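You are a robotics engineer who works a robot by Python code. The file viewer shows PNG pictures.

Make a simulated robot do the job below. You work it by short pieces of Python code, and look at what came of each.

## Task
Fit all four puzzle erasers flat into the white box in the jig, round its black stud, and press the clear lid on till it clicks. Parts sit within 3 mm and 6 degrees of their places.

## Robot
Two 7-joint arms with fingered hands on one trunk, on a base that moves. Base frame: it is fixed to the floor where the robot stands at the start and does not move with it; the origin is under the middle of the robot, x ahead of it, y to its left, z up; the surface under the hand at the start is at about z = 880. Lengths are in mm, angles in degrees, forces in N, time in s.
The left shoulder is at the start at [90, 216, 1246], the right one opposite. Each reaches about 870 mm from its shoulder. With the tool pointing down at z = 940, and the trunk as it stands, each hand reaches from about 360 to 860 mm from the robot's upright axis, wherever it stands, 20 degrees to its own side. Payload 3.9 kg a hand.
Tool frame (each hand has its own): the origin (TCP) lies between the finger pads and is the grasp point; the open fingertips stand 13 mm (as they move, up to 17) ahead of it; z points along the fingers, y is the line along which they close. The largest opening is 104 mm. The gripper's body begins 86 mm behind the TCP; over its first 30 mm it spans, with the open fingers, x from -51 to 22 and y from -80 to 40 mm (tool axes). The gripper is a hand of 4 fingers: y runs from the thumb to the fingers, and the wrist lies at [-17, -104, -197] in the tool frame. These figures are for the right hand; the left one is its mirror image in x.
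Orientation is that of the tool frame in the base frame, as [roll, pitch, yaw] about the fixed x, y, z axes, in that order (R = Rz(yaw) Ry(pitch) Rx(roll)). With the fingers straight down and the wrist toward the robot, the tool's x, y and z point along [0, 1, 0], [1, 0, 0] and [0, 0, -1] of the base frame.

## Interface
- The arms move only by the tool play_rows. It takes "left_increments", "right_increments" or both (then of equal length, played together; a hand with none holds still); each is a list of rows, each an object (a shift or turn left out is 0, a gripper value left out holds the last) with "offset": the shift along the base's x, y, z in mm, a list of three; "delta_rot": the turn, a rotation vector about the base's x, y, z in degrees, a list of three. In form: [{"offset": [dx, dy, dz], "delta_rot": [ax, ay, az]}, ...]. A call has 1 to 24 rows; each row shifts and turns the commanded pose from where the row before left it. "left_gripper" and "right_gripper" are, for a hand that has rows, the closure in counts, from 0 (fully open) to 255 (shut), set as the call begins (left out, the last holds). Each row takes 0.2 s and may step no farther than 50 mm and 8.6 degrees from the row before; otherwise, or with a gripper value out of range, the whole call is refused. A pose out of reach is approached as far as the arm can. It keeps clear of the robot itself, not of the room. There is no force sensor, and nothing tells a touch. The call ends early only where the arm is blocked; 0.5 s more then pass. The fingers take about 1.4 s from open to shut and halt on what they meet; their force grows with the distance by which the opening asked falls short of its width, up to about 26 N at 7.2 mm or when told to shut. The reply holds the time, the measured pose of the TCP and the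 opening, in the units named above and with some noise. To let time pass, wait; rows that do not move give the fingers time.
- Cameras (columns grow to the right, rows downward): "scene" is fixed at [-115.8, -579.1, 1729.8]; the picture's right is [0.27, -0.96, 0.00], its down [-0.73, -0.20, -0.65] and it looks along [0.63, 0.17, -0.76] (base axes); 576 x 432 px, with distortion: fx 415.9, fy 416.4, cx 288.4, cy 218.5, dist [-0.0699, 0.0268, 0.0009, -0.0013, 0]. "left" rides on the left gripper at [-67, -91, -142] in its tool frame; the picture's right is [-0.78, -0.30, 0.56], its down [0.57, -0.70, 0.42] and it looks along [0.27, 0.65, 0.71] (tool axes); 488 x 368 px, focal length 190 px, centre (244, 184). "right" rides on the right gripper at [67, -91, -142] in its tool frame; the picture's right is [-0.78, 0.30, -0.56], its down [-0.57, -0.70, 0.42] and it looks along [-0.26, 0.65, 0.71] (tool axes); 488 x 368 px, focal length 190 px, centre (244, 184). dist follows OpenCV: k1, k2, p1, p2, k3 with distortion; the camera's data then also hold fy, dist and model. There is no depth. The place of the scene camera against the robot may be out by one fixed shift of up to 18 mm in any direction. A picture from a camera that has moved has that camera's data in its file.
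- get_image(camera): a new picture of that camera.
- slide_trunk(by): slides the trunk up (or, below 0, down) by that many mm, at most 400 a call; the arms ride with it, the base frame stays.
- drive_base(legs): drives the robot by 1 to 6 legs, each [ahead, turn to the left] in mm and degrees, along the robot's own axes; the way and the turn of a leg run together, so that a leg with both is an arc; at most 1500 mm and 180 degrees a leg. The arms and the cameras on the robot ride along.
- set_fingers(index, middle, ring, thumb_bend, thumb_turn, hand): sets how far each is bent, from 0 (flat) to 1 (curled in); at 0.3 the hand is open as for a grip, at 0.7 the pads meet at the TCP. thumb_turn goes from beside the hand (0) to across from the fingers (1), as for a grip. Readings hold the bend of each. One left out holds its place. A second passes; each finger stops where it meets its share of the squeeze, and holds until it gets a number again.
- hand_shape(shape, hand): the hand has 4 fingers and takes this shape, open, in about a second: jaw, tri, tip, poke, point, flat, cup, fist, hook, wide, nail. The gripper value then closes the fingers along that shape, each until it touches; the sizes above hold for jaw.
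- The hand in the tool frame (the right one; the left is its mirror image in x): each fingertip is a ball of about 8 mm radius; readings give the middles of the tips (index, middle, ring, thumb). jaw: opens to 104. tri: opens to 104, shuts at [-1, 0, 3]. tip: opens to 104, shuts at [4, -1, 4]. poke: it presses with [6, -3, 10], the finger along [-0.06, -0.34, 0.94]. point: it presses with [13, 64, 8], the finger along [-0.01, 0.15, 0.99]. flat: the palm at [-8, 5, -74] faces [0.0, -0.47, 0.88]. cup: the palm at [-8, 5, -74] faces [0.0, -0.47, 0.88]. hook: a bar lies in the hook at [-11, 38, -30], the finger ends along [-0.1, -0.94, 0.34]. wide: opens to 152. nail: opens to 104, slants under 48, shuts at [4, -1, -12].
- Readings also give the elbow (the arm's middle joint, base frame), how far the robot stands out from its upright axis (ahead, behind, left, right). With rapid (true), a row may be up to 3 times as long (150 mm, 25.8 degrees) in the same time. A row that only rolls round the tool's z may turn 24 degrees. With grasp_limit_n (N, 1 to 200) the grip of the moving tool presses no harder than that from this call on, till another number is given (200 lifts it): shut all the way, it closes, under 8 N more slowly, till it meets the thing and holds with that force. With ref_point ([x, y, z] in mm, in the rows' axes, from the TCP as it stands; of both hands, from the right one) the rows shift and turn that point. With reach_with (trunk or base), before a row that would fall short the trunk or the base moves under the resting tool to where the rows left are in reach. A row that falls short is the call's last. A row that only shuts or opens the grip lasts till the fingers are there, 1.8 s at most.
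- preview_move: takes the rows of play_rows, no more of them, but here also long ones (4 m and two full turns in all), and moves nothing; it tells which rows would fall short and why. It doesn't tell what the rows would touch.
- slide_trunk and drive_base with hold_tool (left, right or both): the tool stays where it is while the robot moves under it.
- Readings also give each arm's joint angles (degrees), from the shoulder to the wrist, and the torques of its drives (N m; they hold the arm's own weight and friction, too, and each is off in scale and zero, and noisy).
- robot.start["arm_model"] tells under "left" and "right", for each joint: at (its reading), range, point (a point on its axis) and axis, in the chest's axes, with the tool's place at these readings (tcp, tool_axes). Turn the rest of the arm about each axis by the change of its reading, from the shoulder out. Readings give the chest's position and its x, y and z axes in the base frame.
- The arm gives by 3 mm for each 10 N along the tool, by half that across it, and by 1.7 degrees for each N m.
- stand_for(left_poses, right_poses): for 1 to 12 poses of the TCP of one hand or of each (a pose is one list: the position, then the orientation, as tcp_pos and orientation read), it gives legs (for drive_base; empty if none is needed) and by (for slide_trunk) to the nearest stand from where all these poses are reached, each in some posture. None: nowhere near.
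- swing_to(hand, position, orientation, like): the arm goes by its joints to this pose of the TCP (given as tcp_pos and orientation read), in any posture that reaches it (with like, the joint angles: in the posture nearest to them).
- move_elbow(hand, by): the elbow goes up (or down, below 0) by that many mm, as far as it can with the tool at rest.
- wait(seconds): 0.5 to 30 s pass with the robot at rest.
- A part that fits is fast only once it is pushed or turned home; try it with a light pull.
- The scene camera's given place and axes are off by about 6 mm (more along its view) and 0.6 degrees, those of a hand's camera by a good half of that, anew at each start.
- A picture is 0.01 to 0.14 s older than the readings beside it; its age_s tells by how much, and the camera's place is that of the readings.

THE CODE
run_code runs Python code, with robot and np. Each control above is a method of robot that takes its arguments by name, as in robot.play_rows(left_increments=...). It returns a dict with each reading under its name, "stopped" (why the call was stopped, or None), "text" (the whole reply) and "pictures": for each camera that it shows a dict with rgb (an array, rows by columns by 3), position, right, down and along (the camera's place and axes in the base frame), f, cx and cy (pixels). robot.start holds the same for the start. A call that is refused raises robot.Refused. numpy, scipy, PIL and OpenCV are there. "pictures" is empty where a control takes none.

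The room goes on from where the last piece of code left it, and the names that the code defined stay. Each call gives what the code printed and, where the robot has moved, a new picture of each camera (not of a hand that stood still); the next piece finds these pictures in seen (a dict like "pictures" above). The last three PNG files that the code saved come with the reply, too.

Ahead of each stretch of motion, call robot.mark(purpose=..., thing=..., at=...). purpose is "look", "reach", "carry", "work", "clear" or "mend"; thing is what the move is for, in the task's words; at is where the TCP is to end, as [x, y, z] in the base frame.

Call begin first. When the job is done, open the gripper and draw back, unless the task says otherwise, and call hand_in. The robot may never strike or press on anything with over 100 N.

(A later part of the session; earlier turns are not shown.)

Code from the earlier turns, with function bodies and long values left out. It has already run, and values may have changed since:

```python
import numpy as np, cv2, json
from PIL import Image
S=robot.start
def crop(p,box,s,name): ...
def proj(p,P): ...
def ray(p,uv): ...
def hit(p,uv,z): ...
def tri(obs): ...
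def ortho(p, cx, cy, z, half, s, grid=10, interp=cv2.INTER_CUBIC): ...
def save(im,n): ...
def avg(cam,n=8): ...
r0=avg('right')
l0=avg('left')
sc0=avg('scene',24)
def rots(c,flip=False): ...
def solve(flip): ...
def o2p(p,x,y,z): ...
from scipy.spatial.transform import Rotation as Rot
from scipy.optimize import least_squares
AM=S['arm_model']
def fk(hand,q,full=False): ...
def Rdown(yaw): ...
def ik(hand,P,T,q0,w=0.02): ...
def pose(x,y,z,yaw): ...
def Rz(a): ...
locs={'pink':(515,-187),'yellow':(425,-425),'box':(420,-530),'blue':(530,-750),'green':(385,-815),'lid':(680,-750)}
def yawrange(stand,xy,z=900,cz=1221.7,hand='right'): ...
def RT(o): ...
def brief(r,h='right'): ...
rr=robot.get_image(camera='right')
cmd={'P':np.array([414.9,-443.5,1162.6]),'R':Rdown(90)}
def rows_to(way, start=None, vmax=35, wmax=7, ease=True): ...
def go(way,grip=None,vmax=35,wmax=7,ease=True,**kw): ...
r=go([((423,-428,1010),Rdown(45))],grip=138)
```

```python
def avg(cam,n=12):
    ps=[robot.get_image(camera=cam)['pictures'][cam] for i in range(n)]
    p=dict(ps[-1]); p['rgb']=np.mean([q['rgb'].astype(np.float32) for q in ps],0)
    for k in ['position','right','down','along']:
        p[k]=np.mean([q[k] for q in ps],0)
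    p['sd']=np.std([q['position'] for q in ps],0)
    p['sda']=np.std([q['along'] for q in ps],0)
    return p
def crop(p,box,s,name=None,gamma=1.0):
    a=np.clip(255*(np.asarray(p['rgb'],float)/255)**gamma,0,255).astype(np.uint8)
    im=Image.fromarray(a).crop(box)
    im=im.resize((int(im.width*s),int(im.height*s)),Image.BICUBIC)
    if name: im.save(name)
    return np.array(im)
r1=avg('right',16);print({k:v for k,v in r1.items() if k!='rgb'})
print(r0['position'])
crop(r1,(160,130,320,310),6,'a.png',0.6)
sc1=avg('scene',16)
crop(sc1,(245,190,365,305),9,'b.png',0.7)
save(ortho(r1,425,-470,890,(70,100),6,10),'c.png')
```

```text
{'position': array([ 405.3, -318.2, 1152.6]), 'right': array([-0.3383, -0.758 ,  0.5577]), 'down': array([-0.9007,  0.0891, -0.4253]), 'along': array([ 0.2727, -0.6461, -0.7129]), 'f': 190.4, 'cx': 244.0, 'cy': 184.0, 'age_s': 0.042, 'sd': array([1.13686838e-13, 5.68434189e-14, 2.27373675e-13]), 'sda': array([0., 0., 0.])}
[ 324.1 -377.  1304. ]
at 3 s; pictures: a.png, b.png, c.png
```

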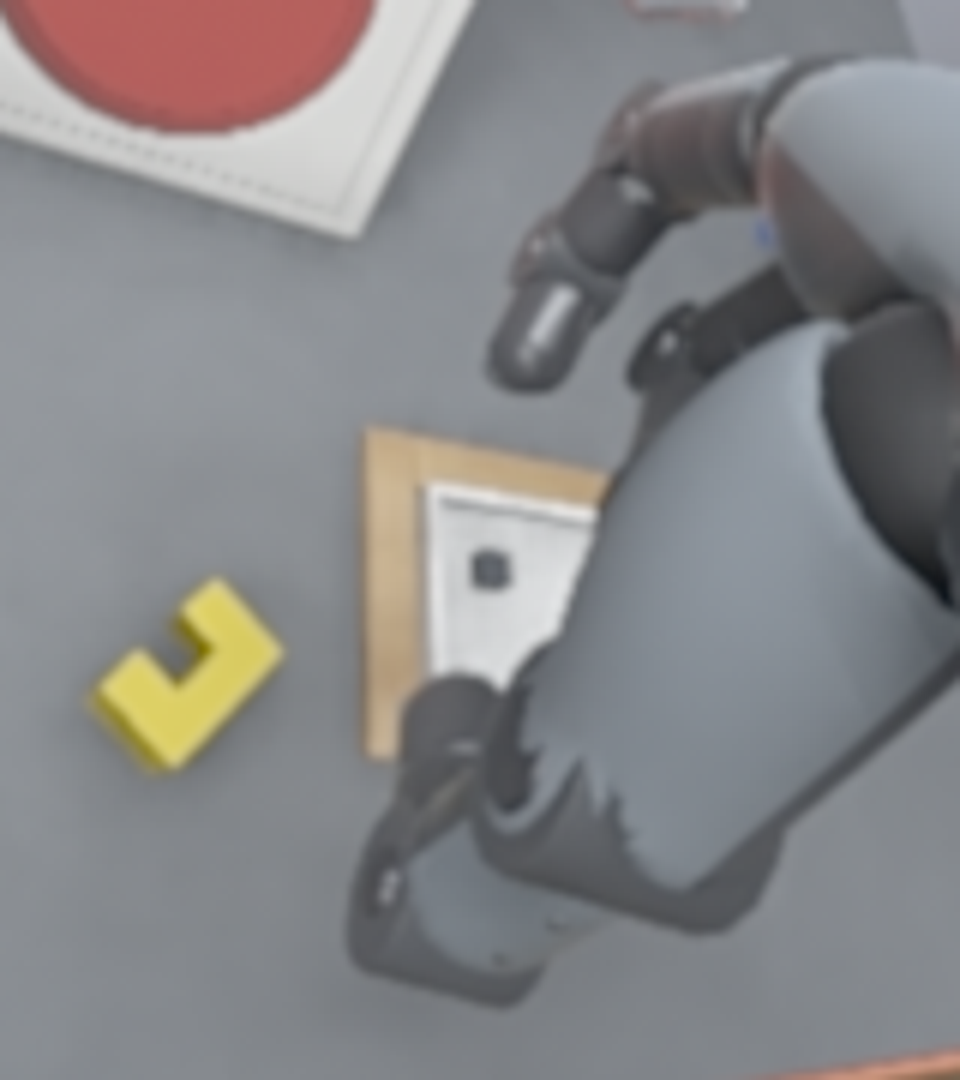

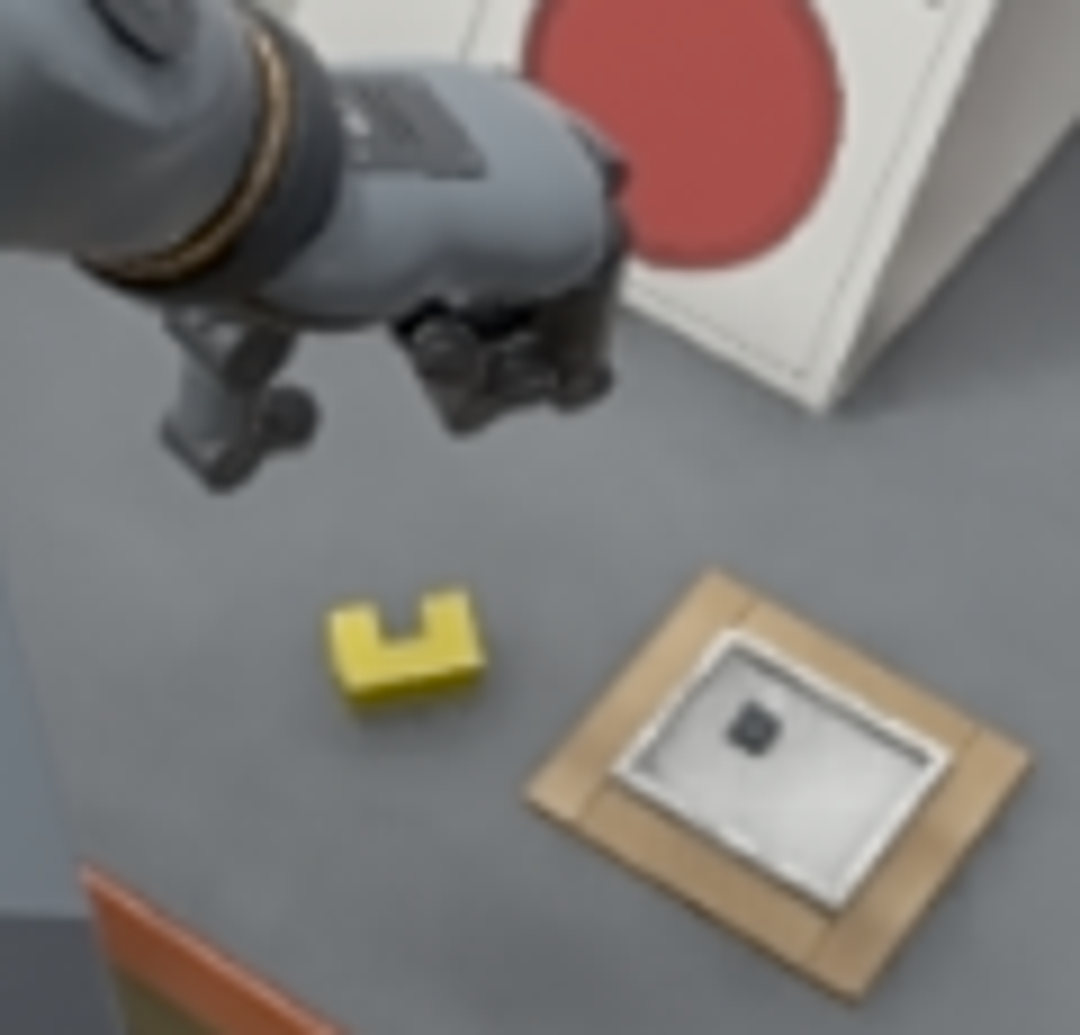

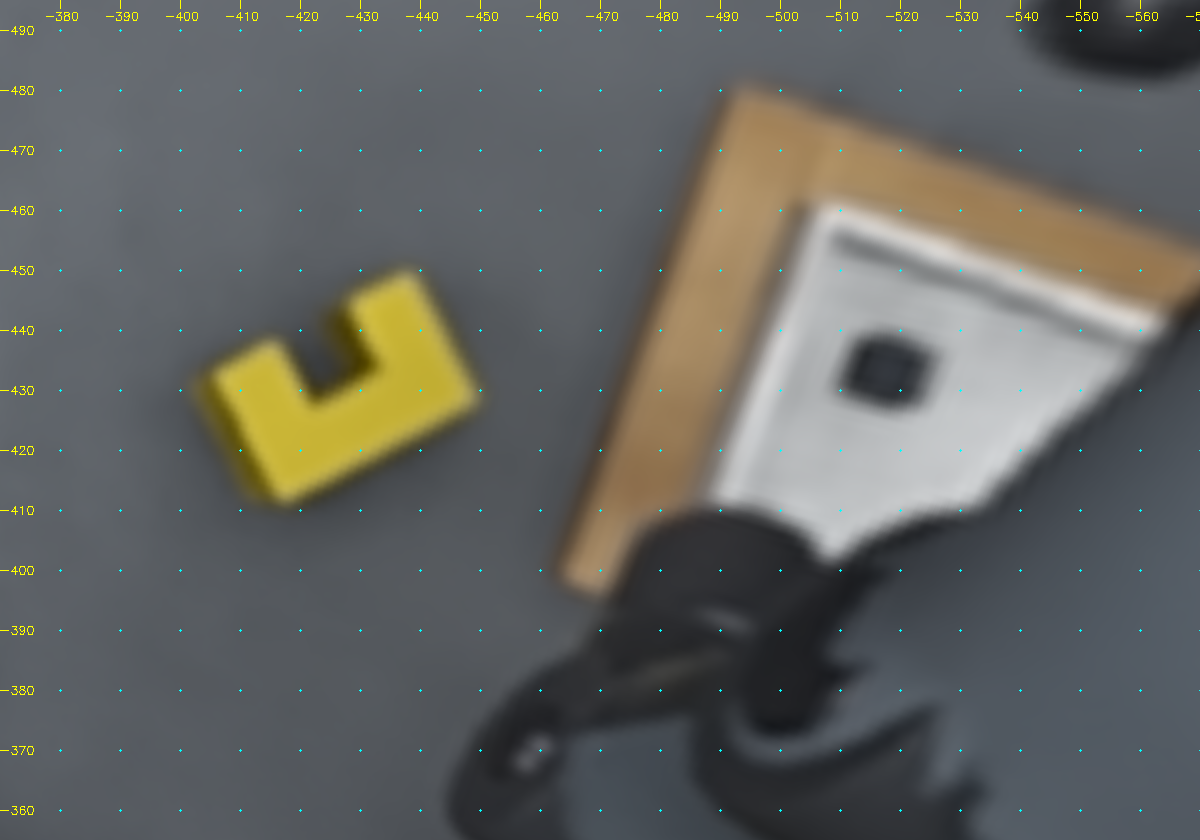

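```python
OUT={ # outlines in (col, row) cell units, clockwise seen from above; row grows toward the robot
'pink':[(1,0),(2,0),(2,1),(4,1),(4,2),(0,2),(0,1),(1,1)],
'yellow':[(0,0),(1,0),(1,1),(2,1),(2,0),(3,0),(3,2),(0,2)],
'blue':[(1,0),(3,0),(3,1),(2,1),(2,3),(1,3),(1,2),(0,2),(0,1),(1,1)],
'green':[(1,0),(2,0),(2,3),(0,3),(0,2),(1,2)]}
CEN={'pink':(2,1),'yellow':(1.5,1),'blue':(1.5,1.5),'green':(1,1.5)}
def outline(name,p,c):
    o=np.array(OUT[name],float)-CEN[name]
    v=np.stack([-o[:,1],-o[:,0]],1)*p   # local x = up, local y = left
    n=len(v);out=[]
    area=0.5*np.sum(v[:,0]*np.roll(v[:,1],-1)-np.roll(v[:,0],-1)*v[:,1])
    if area<0: v=v[::-1]
    for i in range(n):
        a=v[i]-v[i-1];b=v[(i+1)%n]-v[i];a/=np.linalg.norm(a);b/=np.linalg.norm(b)
        out.append(v[i]+c/2*(np.array([-a[1],a[0]])+np.array([-b[1],b[0]])))
    return np.array(out)
def prism_faces(v,R,t,H,cam,tag,inward=False,top=True):
    # v ccw, top at local z=0; gives (label, poly3d), far to near, top last
    T=np.c_[v,np.zeros(len(v))]@R.T+t;B=T-R[:,2]*H;F=[]
    for i in range(len(v)):
        j=(i+1)%len(v);e=v[j]-v[i];n=np.array([e[1],-e[0],0])/np.linalg.norm(e)
        if inward:n=-n
        mid=(T[i]+T[j])/2
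        if (R@n)@(cam-mid)>0: F.append((np.linalg.norm(cam-mid),tag+'s%d%d'%(round(n[0]),round(n[1])),np.array([T[i],T[j],B[j],B[i]])))
    F.sort(key=lambda f:-f[0]);F=[f[1:] for f in F]
    if top:F.append((tag+'top',T))
    return F
SS=8
def render(p,faces,roi,labels):
    x0,y0,x1,y1=roi;W,Hh=x1-x0,y1-y0
    lab=np.zeros((Hh*SS,W*SS),np.uint8)
    for l,P in faces:
        if l not in labels: labels.append(l)
        uv=(proj(p,P)-[x0,y0]+0.5)*SS-0.5
        cv2.fillPoly(lab,[np.round(uv*16).astype(np.int32)],labels.index(l),cv2.LINE_8,4)
    return lab
def basis(lab,n,sig):
    h,w=lab.shape;out=[]
    for i in range(n):
        m=cv2.resize((lab==i).astype(np.float32),(w//SS,h//SS),interpolation=cv2.INTER_AREA)
        out.append(cv2.GaussianBlur(m,(0,0),max(sig,0.2),borderType=cv2.BORDER_REPLICATE))
    return out
def resid(p,faces,roi,mask,sig,show=False,ao=True):
    labels=['bg'];lab=render(p,faces,roi,labels);B=basis(lab,len(labels),sig)
    x0,y0,x1,y1=roi;I=np.asarray(p['rgb'],np.float32)[y0:y1,x0:x1]
    yy,xx=np.mgrid[-1:1:(y1-y0)*1j,-1:1:(x1-x0)*1j]
    ex=[B[0]*xx,B[0]*yy]
    for i,l in enumerate(labels):
        if l in('jigtop','floor'): ex+=[B[i]*xx,B[i]*yy,B[i]*cv2.GaussianBlur(1-B[i],(0,0),4)]
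    if ao:
        a=cv2.GaussianBlur(1-B[0],(0,0),4);ex+=[B[0]*a,B[0]*a*xx,B[0]*a*yy]
    A=np.stack(B+ex,-1);Am=A[mask].astype(np.float64);Im=I[mask].astype(np.float64)
    C=np.linalg.solve(Am.T@Am+1e-3*np.eye(A.shape[-1]),Am.T@Im)
    if show:
        M=A@C;D=128+2*(I-M);D[~mask]=0
        return np.clip(np.hstack([I,M,D]),0,255).astype(np.uint8)
    return (Im-Am@C).ravel()
def roi_of(p,P,m=7):
    uv=proj(p,P);h,w=p['rgb'].shape[:2]
    return (max(int(uv[:,0].min()-m),0),max(int(uv[:,1].min()-m),0),min(int(uv[:,0].max()+m+1),w),min(int(uv[:,1].max()+m+1),h))
def gn(f,x,steps,it=10,verbose=False):
    x=np.array(x,float);steps=np.array(steps,float);r=f(x);lam=1e-3
    for k in range(it):
        J=np.stack([(f(x+np.eye(len(x))[i]*steps[i])-f(x-np.eye(len(x))[i]*steps[i]))/2 for i in range(len(x))],1)
        Hs=J.T@J;g=J.T@r;ok=False
        for _ in range(6):
            d=-np.linalg.solve(Hs+lam*np.diag(np.diag(Hs))+1e-9*np.eye(len(x)),g)
            r2=f(x+d*steps)
            if r2@r2<r@r: x=x+d*steps;r=r2;lam/=5;ok=True;break
            lam*=8
        if not ok or np.abs(d).max()<0.03:break
    return x,np.sqrt(np.mean(r**2))
def up(im,s): return cv2.resize(im,None,fx=s,fy=s,interpolation=cv2.INTER_NEAREST)
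def stackv(ims):
    w=max(i.shape[1] for i in ims);return np.vstack([np.pad(i,((0,4),(0,w-i.shape[1]),(0,0))) for i in ims])
def pf(name,x,y,yaw,z,p_,c,H,cam): return prism_faces(outline(name,p_,c),Rz(yaw),np.array([x,y,z]),H,np.asarray(cam['position']),name)
ims=[]
for name,cam,x0 in [('yellow',r0,(428,-426,28)),('yellow',r1,(430,-427,28)),('pink',l0,(519,-191,-31)),('pink',r0,(514,-188,-32)),('yellow',sc1,(453,-426,28)),('blue',sc1,(552,-750,-28)),('green',sc1,(403,-816,-18)),('pink',sc0,(545,-180,-32))]:
    roi=roi_of(cam,np.vstack([f[1] for f in pf(name,*x0,890,12.5,1.2,12,cam)]));mask=np.ones((roi[3]-roi[1],roi[2]-roi[0]),bool)
    f=lambda v:resid(cam,pf(name,v[0],v[1],v[2],890,v[3],v[4],v[5],cam),roi,mask,v[6])
    v,e=gn(f,[*x0,12.5,1.2,12,0.9],[.4,.4,1,.15,.4,1,.1])
    print(name,np.round(v,2),round(e,2))
    ims.append(up(resid(cam,pf(name,v[0],v[1],v[2],890,v[3],v[4],v[5],cam),roi,mask,v[6],True),5))
save(stackv(ims[:4]),'a.png');save(stackv(ims[4:]),'b.png')
```

```text
yellow [ 4.2822e+02 -4.2690e+02  2.7880e+01  1.2620e+01  3.8000e-01  1.1480e+01
  8.1000e-01] 4.37
yellow [ 430.42 -427.74   27.47   12.66    0.47   10.96    0.78] 4.15
pink [ 5.1929e+02 -1.9230e+02 -3.1170e+01  1.2640e+01  1.0400e+00  8.6100e+00
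  4.4000e-01] 5.83
pink [ 5.1508e+02 -1.8920e+02 -3.1260e+01  1.2400e+01  1.8000e-01  1.2140e+01
  7.9000e-01] 3.92
yellow [ 452.51 -425.14   26.8    12.98    0.97   11.34    0.58] 4.17
blue [ 550.45 -749.08  -30.9    12.75    0.77   11.48    0.77] 3.64
green [ 4.0352e+02 -8.1557e+02 -1.8300e+01  1.2380e+01  4.5000e-01  9.6600e+00
  5.6000e-01] 3.6
pink [ 547.14 -181.14  -32.2    12.89    0.76   14.22    0.56] 3.65
at 3 s; pictures: a.png, b.png
```

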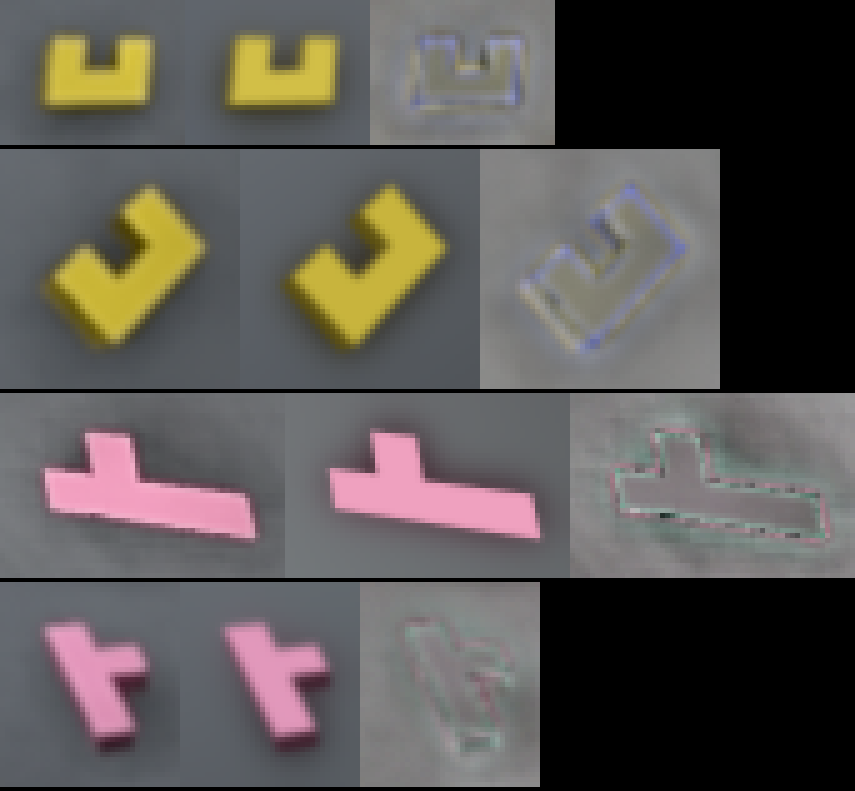

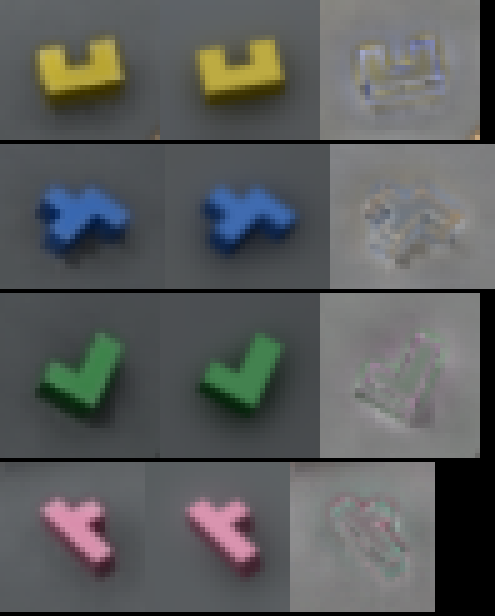

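```python
MY=np.array([[.299,.587,.114],[-.1687,-.3313,.5],[.5,-.4187,-.0813]])
def resid(p,faces,roi,mask,sig,show=False,ao=True):
    labels=['bg'];lab=render(p,faces,roi,labels);B0=basis(lab,len(labels),0.2)
    x0,y0,x1,y1=roi;I=np.asarray(p['rgb'],np.float32)[y0:y1,x0:x1]@MY.T
    yy,xx=np.mgrid[-1:1:(y1-y0)*1j,-1:1:(x1-x0)*1j]
    M=np.zeros_like(I)
    for ch,s in (([0],max(sig,.25)),([1,2],np.hypot(sig,0.8))):
        B=[cv2.GaussianBlur(b,(9,9),s,borderType=cv2.BORDER_REPLICATE) for b in B0]
        ex=[B[0]*xx,B[0]*yy]
        for i,l in enumerate(labels):
            if l in('jigtop','floor'): ex+=[B[i]*xx,B[i]*yy,B[i]*cv2.GaussianBlur(1-B[i],(0,0),4)]
        if ao:
            a=cv2.GaussianBlur(1-B[0],(0,0),4);ex+=[B[0]*a,B[0]*a*xx,B[0]*a*yy]
        A=np.stack(B+ex,-1);Am=A[mask].astype(np.float64);Im=I[mask][:,ch]
        C=np.linalg.solve(Am.T@Am+1e-3*np.eye(A.shape[-1]),Am.T@Im)
        M[...,ch]=A@C
    if show:
        Mi=np.linalg.inv(MY).T;D=128+2*((I-M)@Mi);D[~mask]=0
        return np.clip(np.hstack([I@Mi,M@Mi,D]),0,255).astype(np.uint8)
    return (I-M)[mask].ravel()
def rect(a,b,cx=0,cy=0): return np.array([[cx+a/2,cy+b/2],[cx-a/2,cy+b/2],[cx-a/2,cy-b/2],[cx+a/2,cy-b/2]])
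BX=dict(x=422,y=-530,yaw=-19.5,z=892,ia=51,ib=63.5,w=2.5,dep=10,ja=92,jb=104,jd=6,jh=6,sx=6.25,sy=12.5,sw=10.5,sd=0)
def boxfaces(b,cam,inner=None):
    c=np.asarray(cam['position']);R=Rz(b['yaw']);t=np.array([b['x'],b['y'],b['z']]);dz=np.array([0,0,1.])
    F=prism_faces(rect(b['ja'],b['jb']),R,t-dz*b['jd'],b['jh'],c,'jig')
    o=rect(b['ia']+2*b['w'],b['ib']+2*b['w']);i=rect(b['ia'],b['ib'])
    O=np.c_[o,np.zeros(4)]@R.T+t;I=np.c_[i,np.zeros(4)]@R.T+t
    F+=[('floor',I)]
    F+=prism_faces(i,R,t,b['dep'],c,'in',inward=True,top=False)
    F+=prism_faces(rect(b['sw'],b['sw'],b['sx'],b['sy']),R,t-dz*b['sd'],b['dep']-b['sd'],c,'stud')
    if inner: F+=inner
    F+=prism_faces(o,R,t,b['jd'],c,'out',top=False)
    for k in range(4): F.append(('rim',np.array([O[k],O[(k+1)%4],I[(k+1)%4],I[k]])))
    return F
def polymask(roi,polys):
    m=np.ones((roi[3]-roi[1],roi[2]-roi[0]),np.uint8)
    for P in polys: cv2.fillPoly(m,[np.round(np.array(P)-roi[:2]).astype(np.int32)],0)
    return m>0
ST=dict(x=.4,y=.4,yaw=.5,z=.5,ia=.5,ib=.5,w=.3,dep=1,ja=.6,jb=.6,jd=.8,jh=.8,sx=.4,sy=.4,sw=.5,sd=1)
def fitbox(cam,b0,keys,polys=[],sig=0.8,mask=None,roi=None):
    if roi is None: roi=roi_of(cam,np.vstack([f[1] for f in boxfaces(b0,cam)]),5)
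    if mask is None: mask=polymask(roi,polys)
    mk=lambda v:{**b0,**dict(zip(keys,v))}
    f=lambda v:resid(cam,boxfaces(mk(v),cam),roi,mask,v[-1])
    v,e=gn(f,[b0[k] for k in keys]+[sig],[ST[k] for k in keys]+[.1],15)
    b=mk(v);print({k:round(float(b[k]),2) for k in keys},'sig',round(v[-1],2),'rms',round(e,2))
    return b,resid(cam,boxfaces(b,cam),roi,mask,v[-1],True)
bs,im0=fitbox(sc1,{**BX,'x':441,'y':-532},['x','y','yaw','ja','jb'],sig=.6)
bs,im0=fitbox(sc1,bs,[k for k in BX if k!='z'],sig=.6)
m1=[[(224,239),(244,238),(251,232),(260,204),(330,200),(330,300),(224,300)]]
b1,im1=fitbox(r1,{**bs,'x':423,'y':-528},['x','y','yaw'],m1)
b1,im1=fitbox(r1,b1,['x','y','yaw','dep','w','ja','jb','jd','sw','sd'],m1)
m0=[[(200,305),(201,286),(211,272),(217,259),(260,240),(260,330),(215,312)]]
b0,im2=fitbox(r0,{**b1,'x':421,'y':-528},['x','y','yaw'],m0)
b0,im2=fitbox(r0,b0,['x','y','yaw','ia','dep','w','ja','jb','jd','sw','sd'],m0)
save(stackv([up(im0,6),up(im1,5),up(im2,5)]),'a.png')
```

```text
{'x': 439.81, 'y': -531.66, 'yaw': -20.8, 'ja': 90.87, 'jb': 100.81} sig 0.54 rms 4.45
{'x': 439.41, 'y': -532.7, 'yaw': -20.86, 'ia': 51.13, 'ib': 64.51, 'w': 3.4, 'dep': 6.8, 'ja': 91.79, 'jb': 104.55, 'jd': 7.82, 'jh': 0.77, 'sx': 6.56, 'sy': 13.08, 'sw': 10.82, 'sd': 1.21} sig 0.58 rms 3.64
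{'x': 422.04, 'y': -529.46, 'yaw': -19.98} sig 0.79 rms 5.2
{'x': 422.17, 'y': -529.48, 'yaw': -20.08, 'dep': 7.09, 'w': 3.41, 'ja': 89.73, 'jb': 102.81, 'jd': 7.1, 'sw': 9.7, 'sd': 1.3} sig 0.79 rms 4.51
{'x': 419.67, 'y': -530.12, 'yaw': -19.84} sig 0.79 rms 8.8
{'x': 419.42, 'y': -530.04, 'yaw': -20.15, 'ia': 49.75, 'dep': 6.02, 'w': 3.64, 'ja': 90.05, 'jb': 104.3, 'jd': 7.18, 'sw': 9.94, 'sd': 1.92} sig 0.81 rms 8.52
at 3 s; pictures: a.png
```

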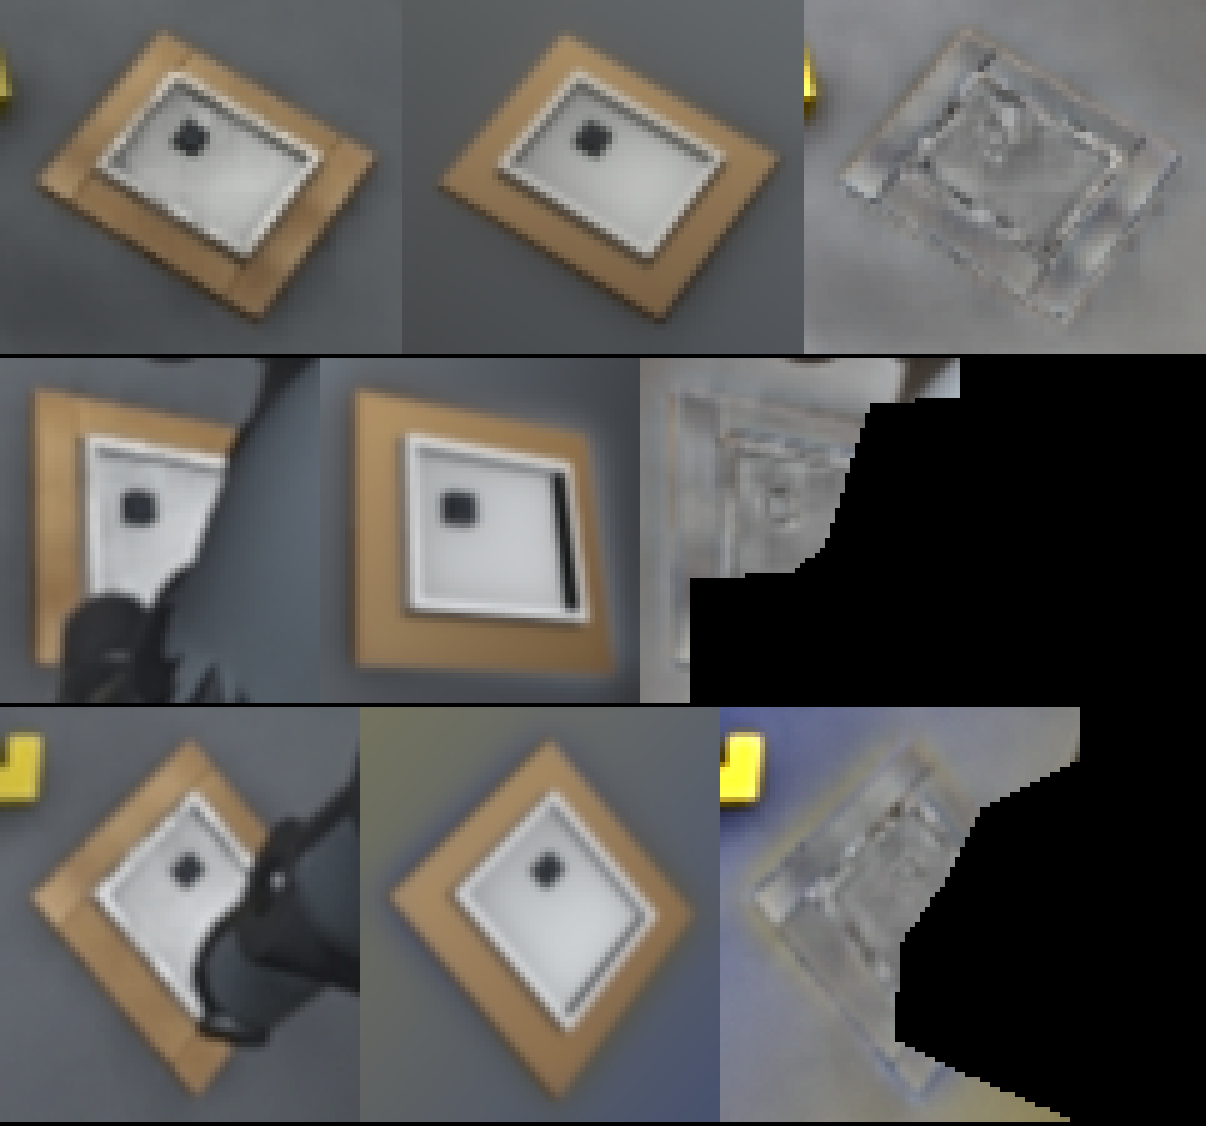

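```python
l1=avg('left',16)
a=crop(l1,(240,255,300,315),10,None,0.45);b=crop(l1,(195,140,255,200),10,None,0.45)
c=crop(r0,(190,260,250,320),10,None,0.45);d=crop(r0,(230,135,290,195),10,None,0.45)
save(np.vstack([np.hstack([a,b]),np.hstack([c,d])]),'a.png')
def tool2base(r,v,h='right'): return np.array(r[h+'_tcp_pos'])+np.asarray(v)@RT(r[h+'_orientation']).T
def overlay(p,box,s,pts,rad=8,gamma=.45):
    a=crop(p,box,s,None,gamma).copy()
    for P in pts:
        uv=(proj(p,P)-box[:2]+.5)*s;rr=rad*p['f']/np.linalg.norm(P-p['position'])*s
        cv2.circle(a,tuple(int(v) for v in uv),int(rr),(255,0,0),1)
    return a
save(overlay(r1,(205,150,295,300),7,tool2base(r,r['right_fingertips'])),'b.png')
save(crop(l1,(300,150,488,368),5,None,.6),'c.png')
```

```text
at 3 s; pictures: a.png, b.png, c.png
```

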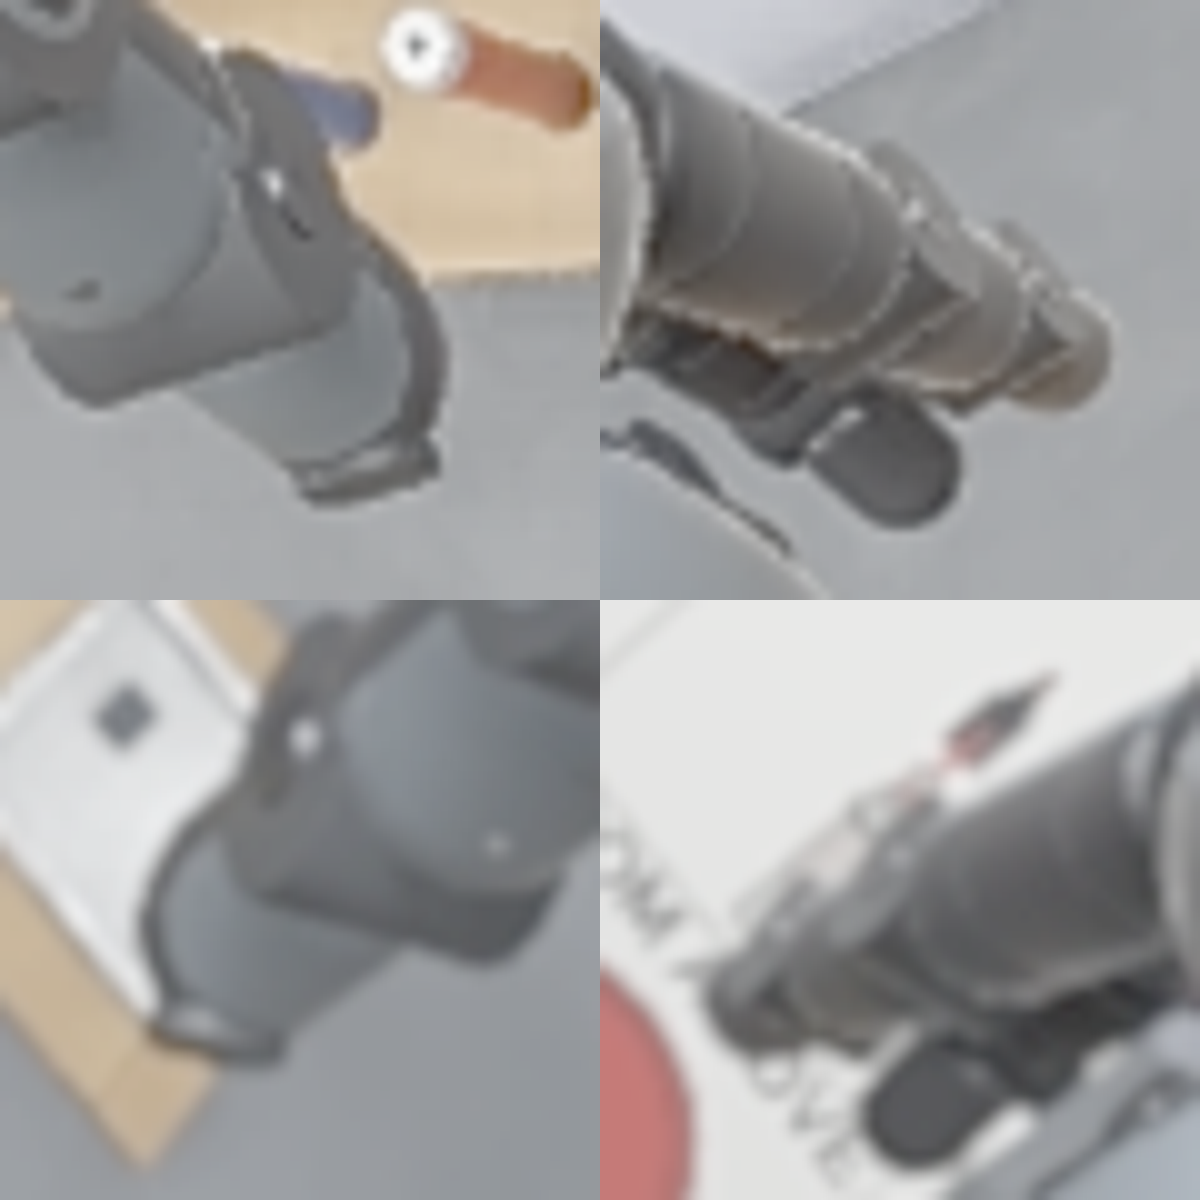

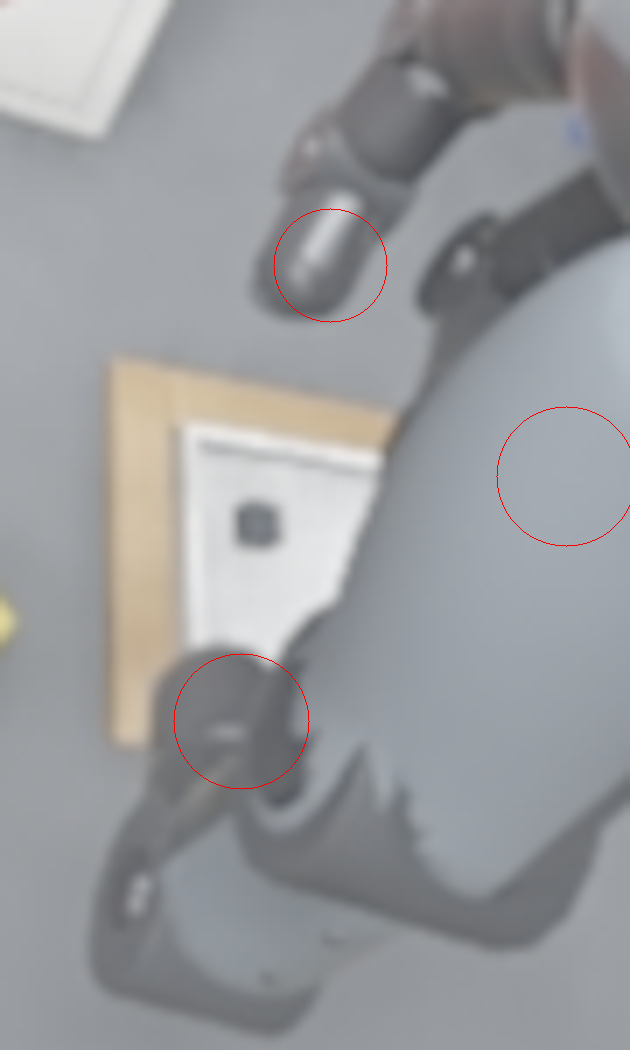

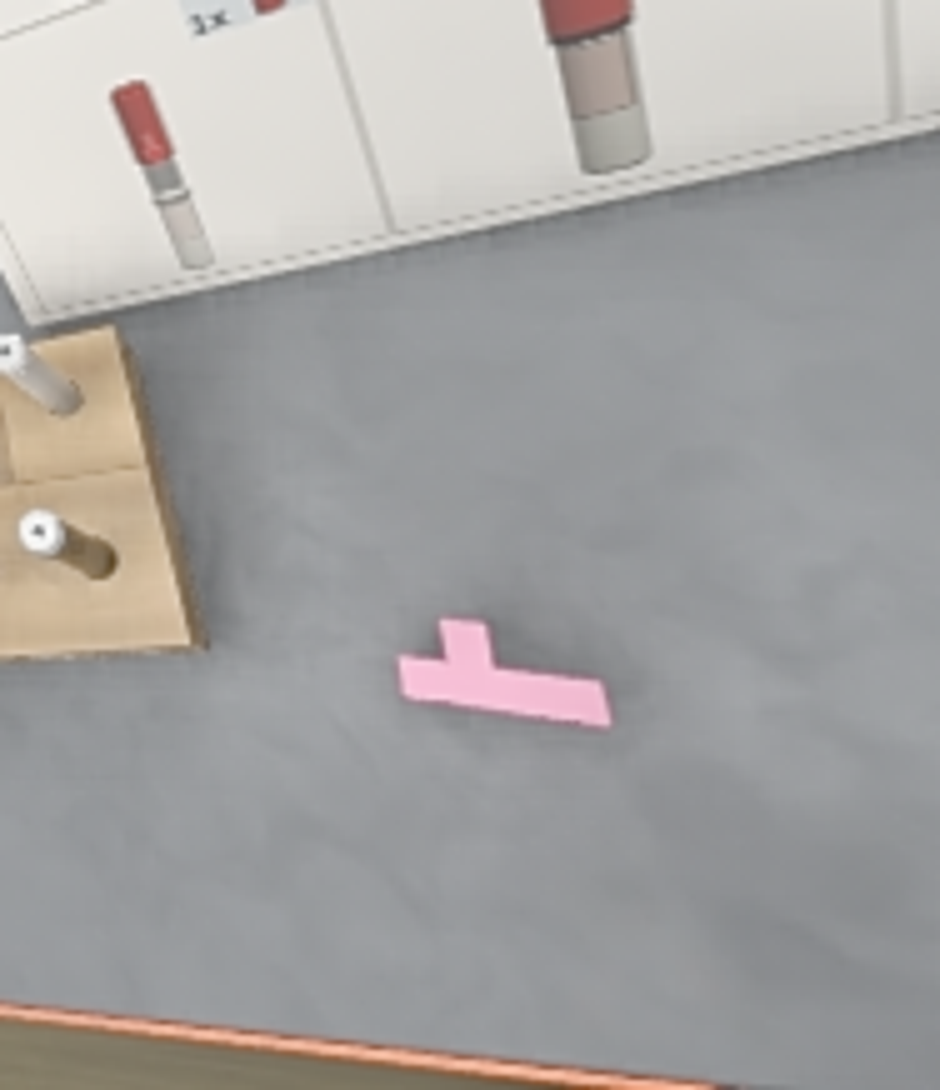

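```python
views={'r0':r0,'r1':r1}
R=Rdown(21);g=np.array([429.7,-429.3,0])+Rz(27.6)@[-1.2,0,0]
P=g-R@np.array([5.2,-1.2,0]);P[2]=918
print(P)
r=go([(P+[1.2,1.4,0],R)],grip=138,vmax=30)
r2=avg('right',16);views['r2']=r2;rd2=r
save(overlay(r2,(170,140,330,300),6,tool2base(r,r['right_fingertips']),gamma=.6),'a.png')
```

```text
[ 424.21197903 -432.83976509  918.        ]
t 4.5 stopped None pos [424.6, -430.9, 917.6] ori [-180.0, 0.0, 21.3] open 47.8 tips [[10.0, 30.7, -12.4], [-10.6, -4.3, -45.6], [-29.0, -6.7, -54.4], [1.1, -33.2, -13.8]] elbow [49.7, -455.4, 1046.2] q [-11.4, 53.7, -7.1, 129.2, 13.3, -102.7, 93.3] chest [0.3, 0.3, 1221.9]
at 4 s; pictures: scene, right, a.png
```

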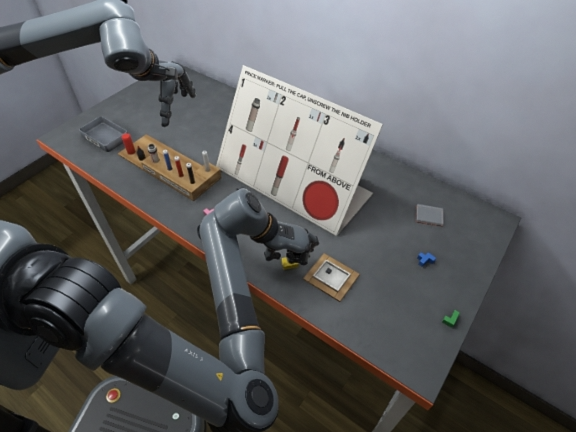

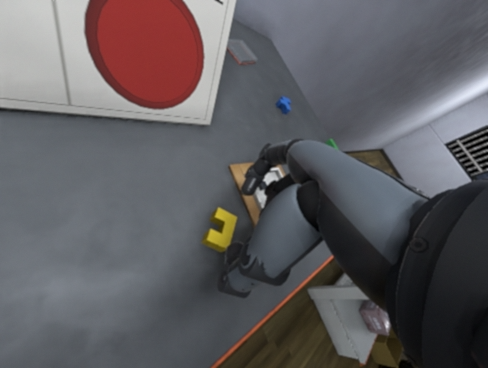

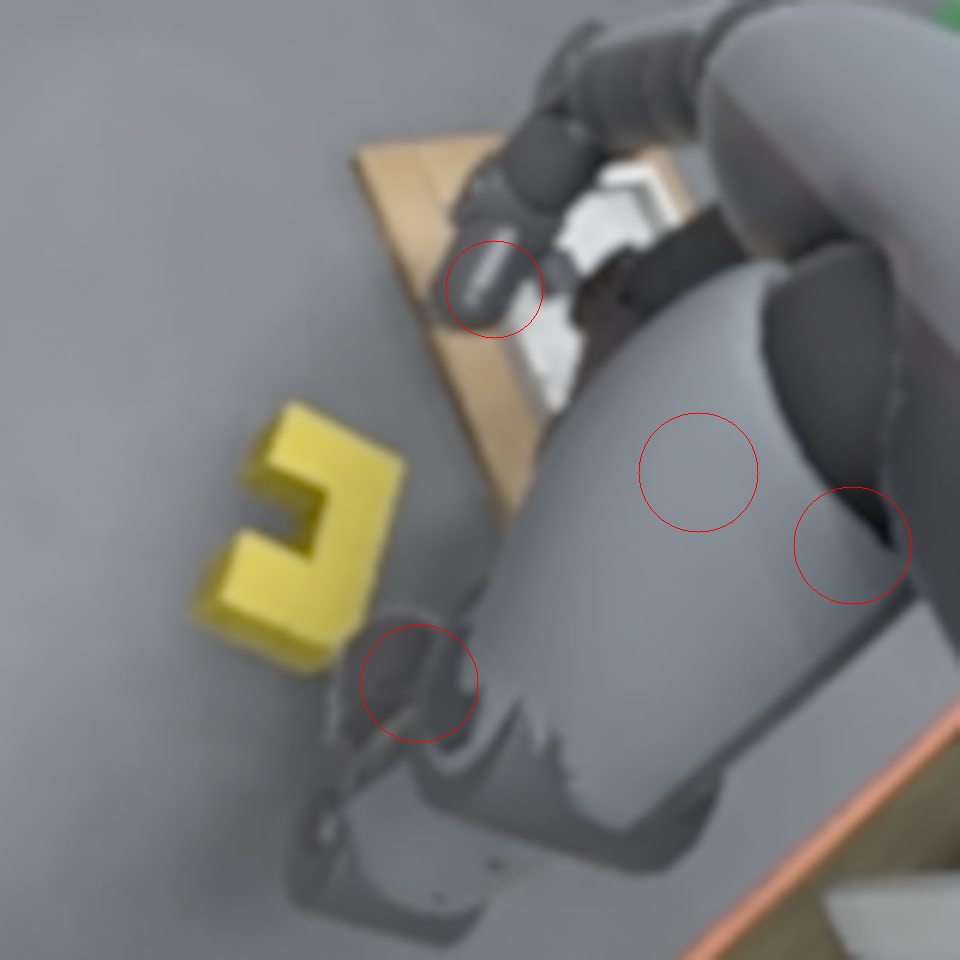

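```python
def darkmask(cam,roi,pts):
    return polymask(roi,pts)
def fitpiece(name,cam,x0,z=892,polys=[],free='xyw',PC=(12.5,0.8,12),sig=0.8,mask=None,roi=None,m=6,verbose=True):
    d=dict(x=x0[0],y=x0[1],w=x0[2],z=z,p=PC[0],c=PC[1],H=PC[2],s=sig,a=0,b=0);st=dict(x=.3,y=.3,w=.8,z=1,p=.12,c=.3,H=.8,s=.1,a=2,b=2)
    def F(d): return prism_faces(outline(name,d['p'],d['c']),Rot.from_euler('xyz',[d['a'],d['b'],d['w']],degrees=True).as_matrix(),np.array([d['x'],d['y'],d['z']]),d['H'],np.asarray(cam['position']),name)
    if roi is None: roi=roi_of(cam,np.vstack([f[1] for f in F(d)]),m)
    if mask is None: mask=polymask(roi,polys)
    mk=lambda v:{**d,**dict(zip(free,v))}
    v,e=gn(lambda v:resid(cam,F(mk(v)),roi,mask,mk(v)['s']),[d[k] for k in free],[st[k] for k in free],15)
    d2=mk(v)
    if verbose: print(name,{k:round(float(d2[k]),2) for k in free},'rms',round(e,2))
    return d2,resid(cam,F(d2),roi,mask,d2['s'],True)
thumb2=[[(218,300),(221,256),(226,246),(232,241),(244,238),(251,232),(260,204),(330,200),(330,300)]]
y2,im=fitpiece('yellow',r2,(431,-427,27.6),polys=thumb2,free='xywpcHs')
y2f,im=fitpiece('yellow',r2,(431,-427,27.6),polys=thumb2,free='xywpcHsab')
y1,im1=fitpiece('yellow',r1,(430,-427,27.6),free='xywpcHs')
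y0,im0=fitpiece('yellow',r0,(428,-427,27.6),free='xywpcHs')
save(stackv([up(im,7),up(im1,7)]),'a.png')
# card plane
A=tri([(r0,(221,225)),(r1,(219,169.5)),(r2,(210,125))]);print(A)
B=tri([(r0,(116,95)),(l0,(305,215))]);print(B)
def planeview(p,O,U,V,w,h,s):
    r,c=np.mgrid[0:int(h*s),0:int(w*s)]
    P=O+((c+.5)/s)[...,None]*U+((r+.5)/s)[...,None]*V
    uv=proj(p,P).astype(np.float32);ok=(P-p['position'])@p['along']>10
    uv[~ok]=-10
    return cv2.remap(np.asarray(p['rgb'],np.float32),uv[...,0],uv[...,1],cv2.INTER_CUBIC)
U=np.array([-np.sin(np.radians(20)),-np.cos(np.radians(20)),0]);top=np.array([845,-178,1137.]);bl=A[0]-U*425
V=bl-top;V-=U*(V@U);V/=np.linalg.norm(V);print(V,bl)
O=bl-V*300
save(np.clip(np.vstack([np.hstack([planeview(p,O,U,V,440,310,1.4) for p in pp]) for pp in ((r0,r1),(r2,l0))]),0,255).astype(np.uint8),'b.png')
```

```text
yellow {'x': 431.8, 'y': -426.4, 'w': 27.26, 'p': 12.49, 'c': 0.58, 'H': 12.78, 's': 0.71} rms 4.92
yellow {'x': 431.84, 'y': -426.45, 'w': 27.38, 'p': 12.44, 'c': 0.72, 'H': 13.3, 's': 0.71, 'a': -0.4, 'b': 1.97} rms 4.89
yellow {'x': 430.27, 'y': -426.88, 'w': 27.56, 'p': 12.6, 'c': 0.46, 'H': 12.11, 's': 0.75} rms 2.16
yellow {'x': 427.77, 'y': -426.6, 'w': 27.92, 'p': 12.6, 'c': 0.5, 'H': 11.75, 's': 0.79} rms 2.24
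(array([ 546.66220247, -519.6076722 ,  878.81763434]), [array([-0.5,  0.7]), array([-0. , -0.6]), array([-0.2, -0.7])])
(array([ 701.61142716, -122.68658144,  872.80307807]), [array([ 0.4, -0. ]), array([-0. ,  0.4])])
[-0.5027705   0.1829935  -0.84482851] [ 692.02076339 -120.23830837  878.81763434]
at 4 s; pictures: a.png, b.png
```

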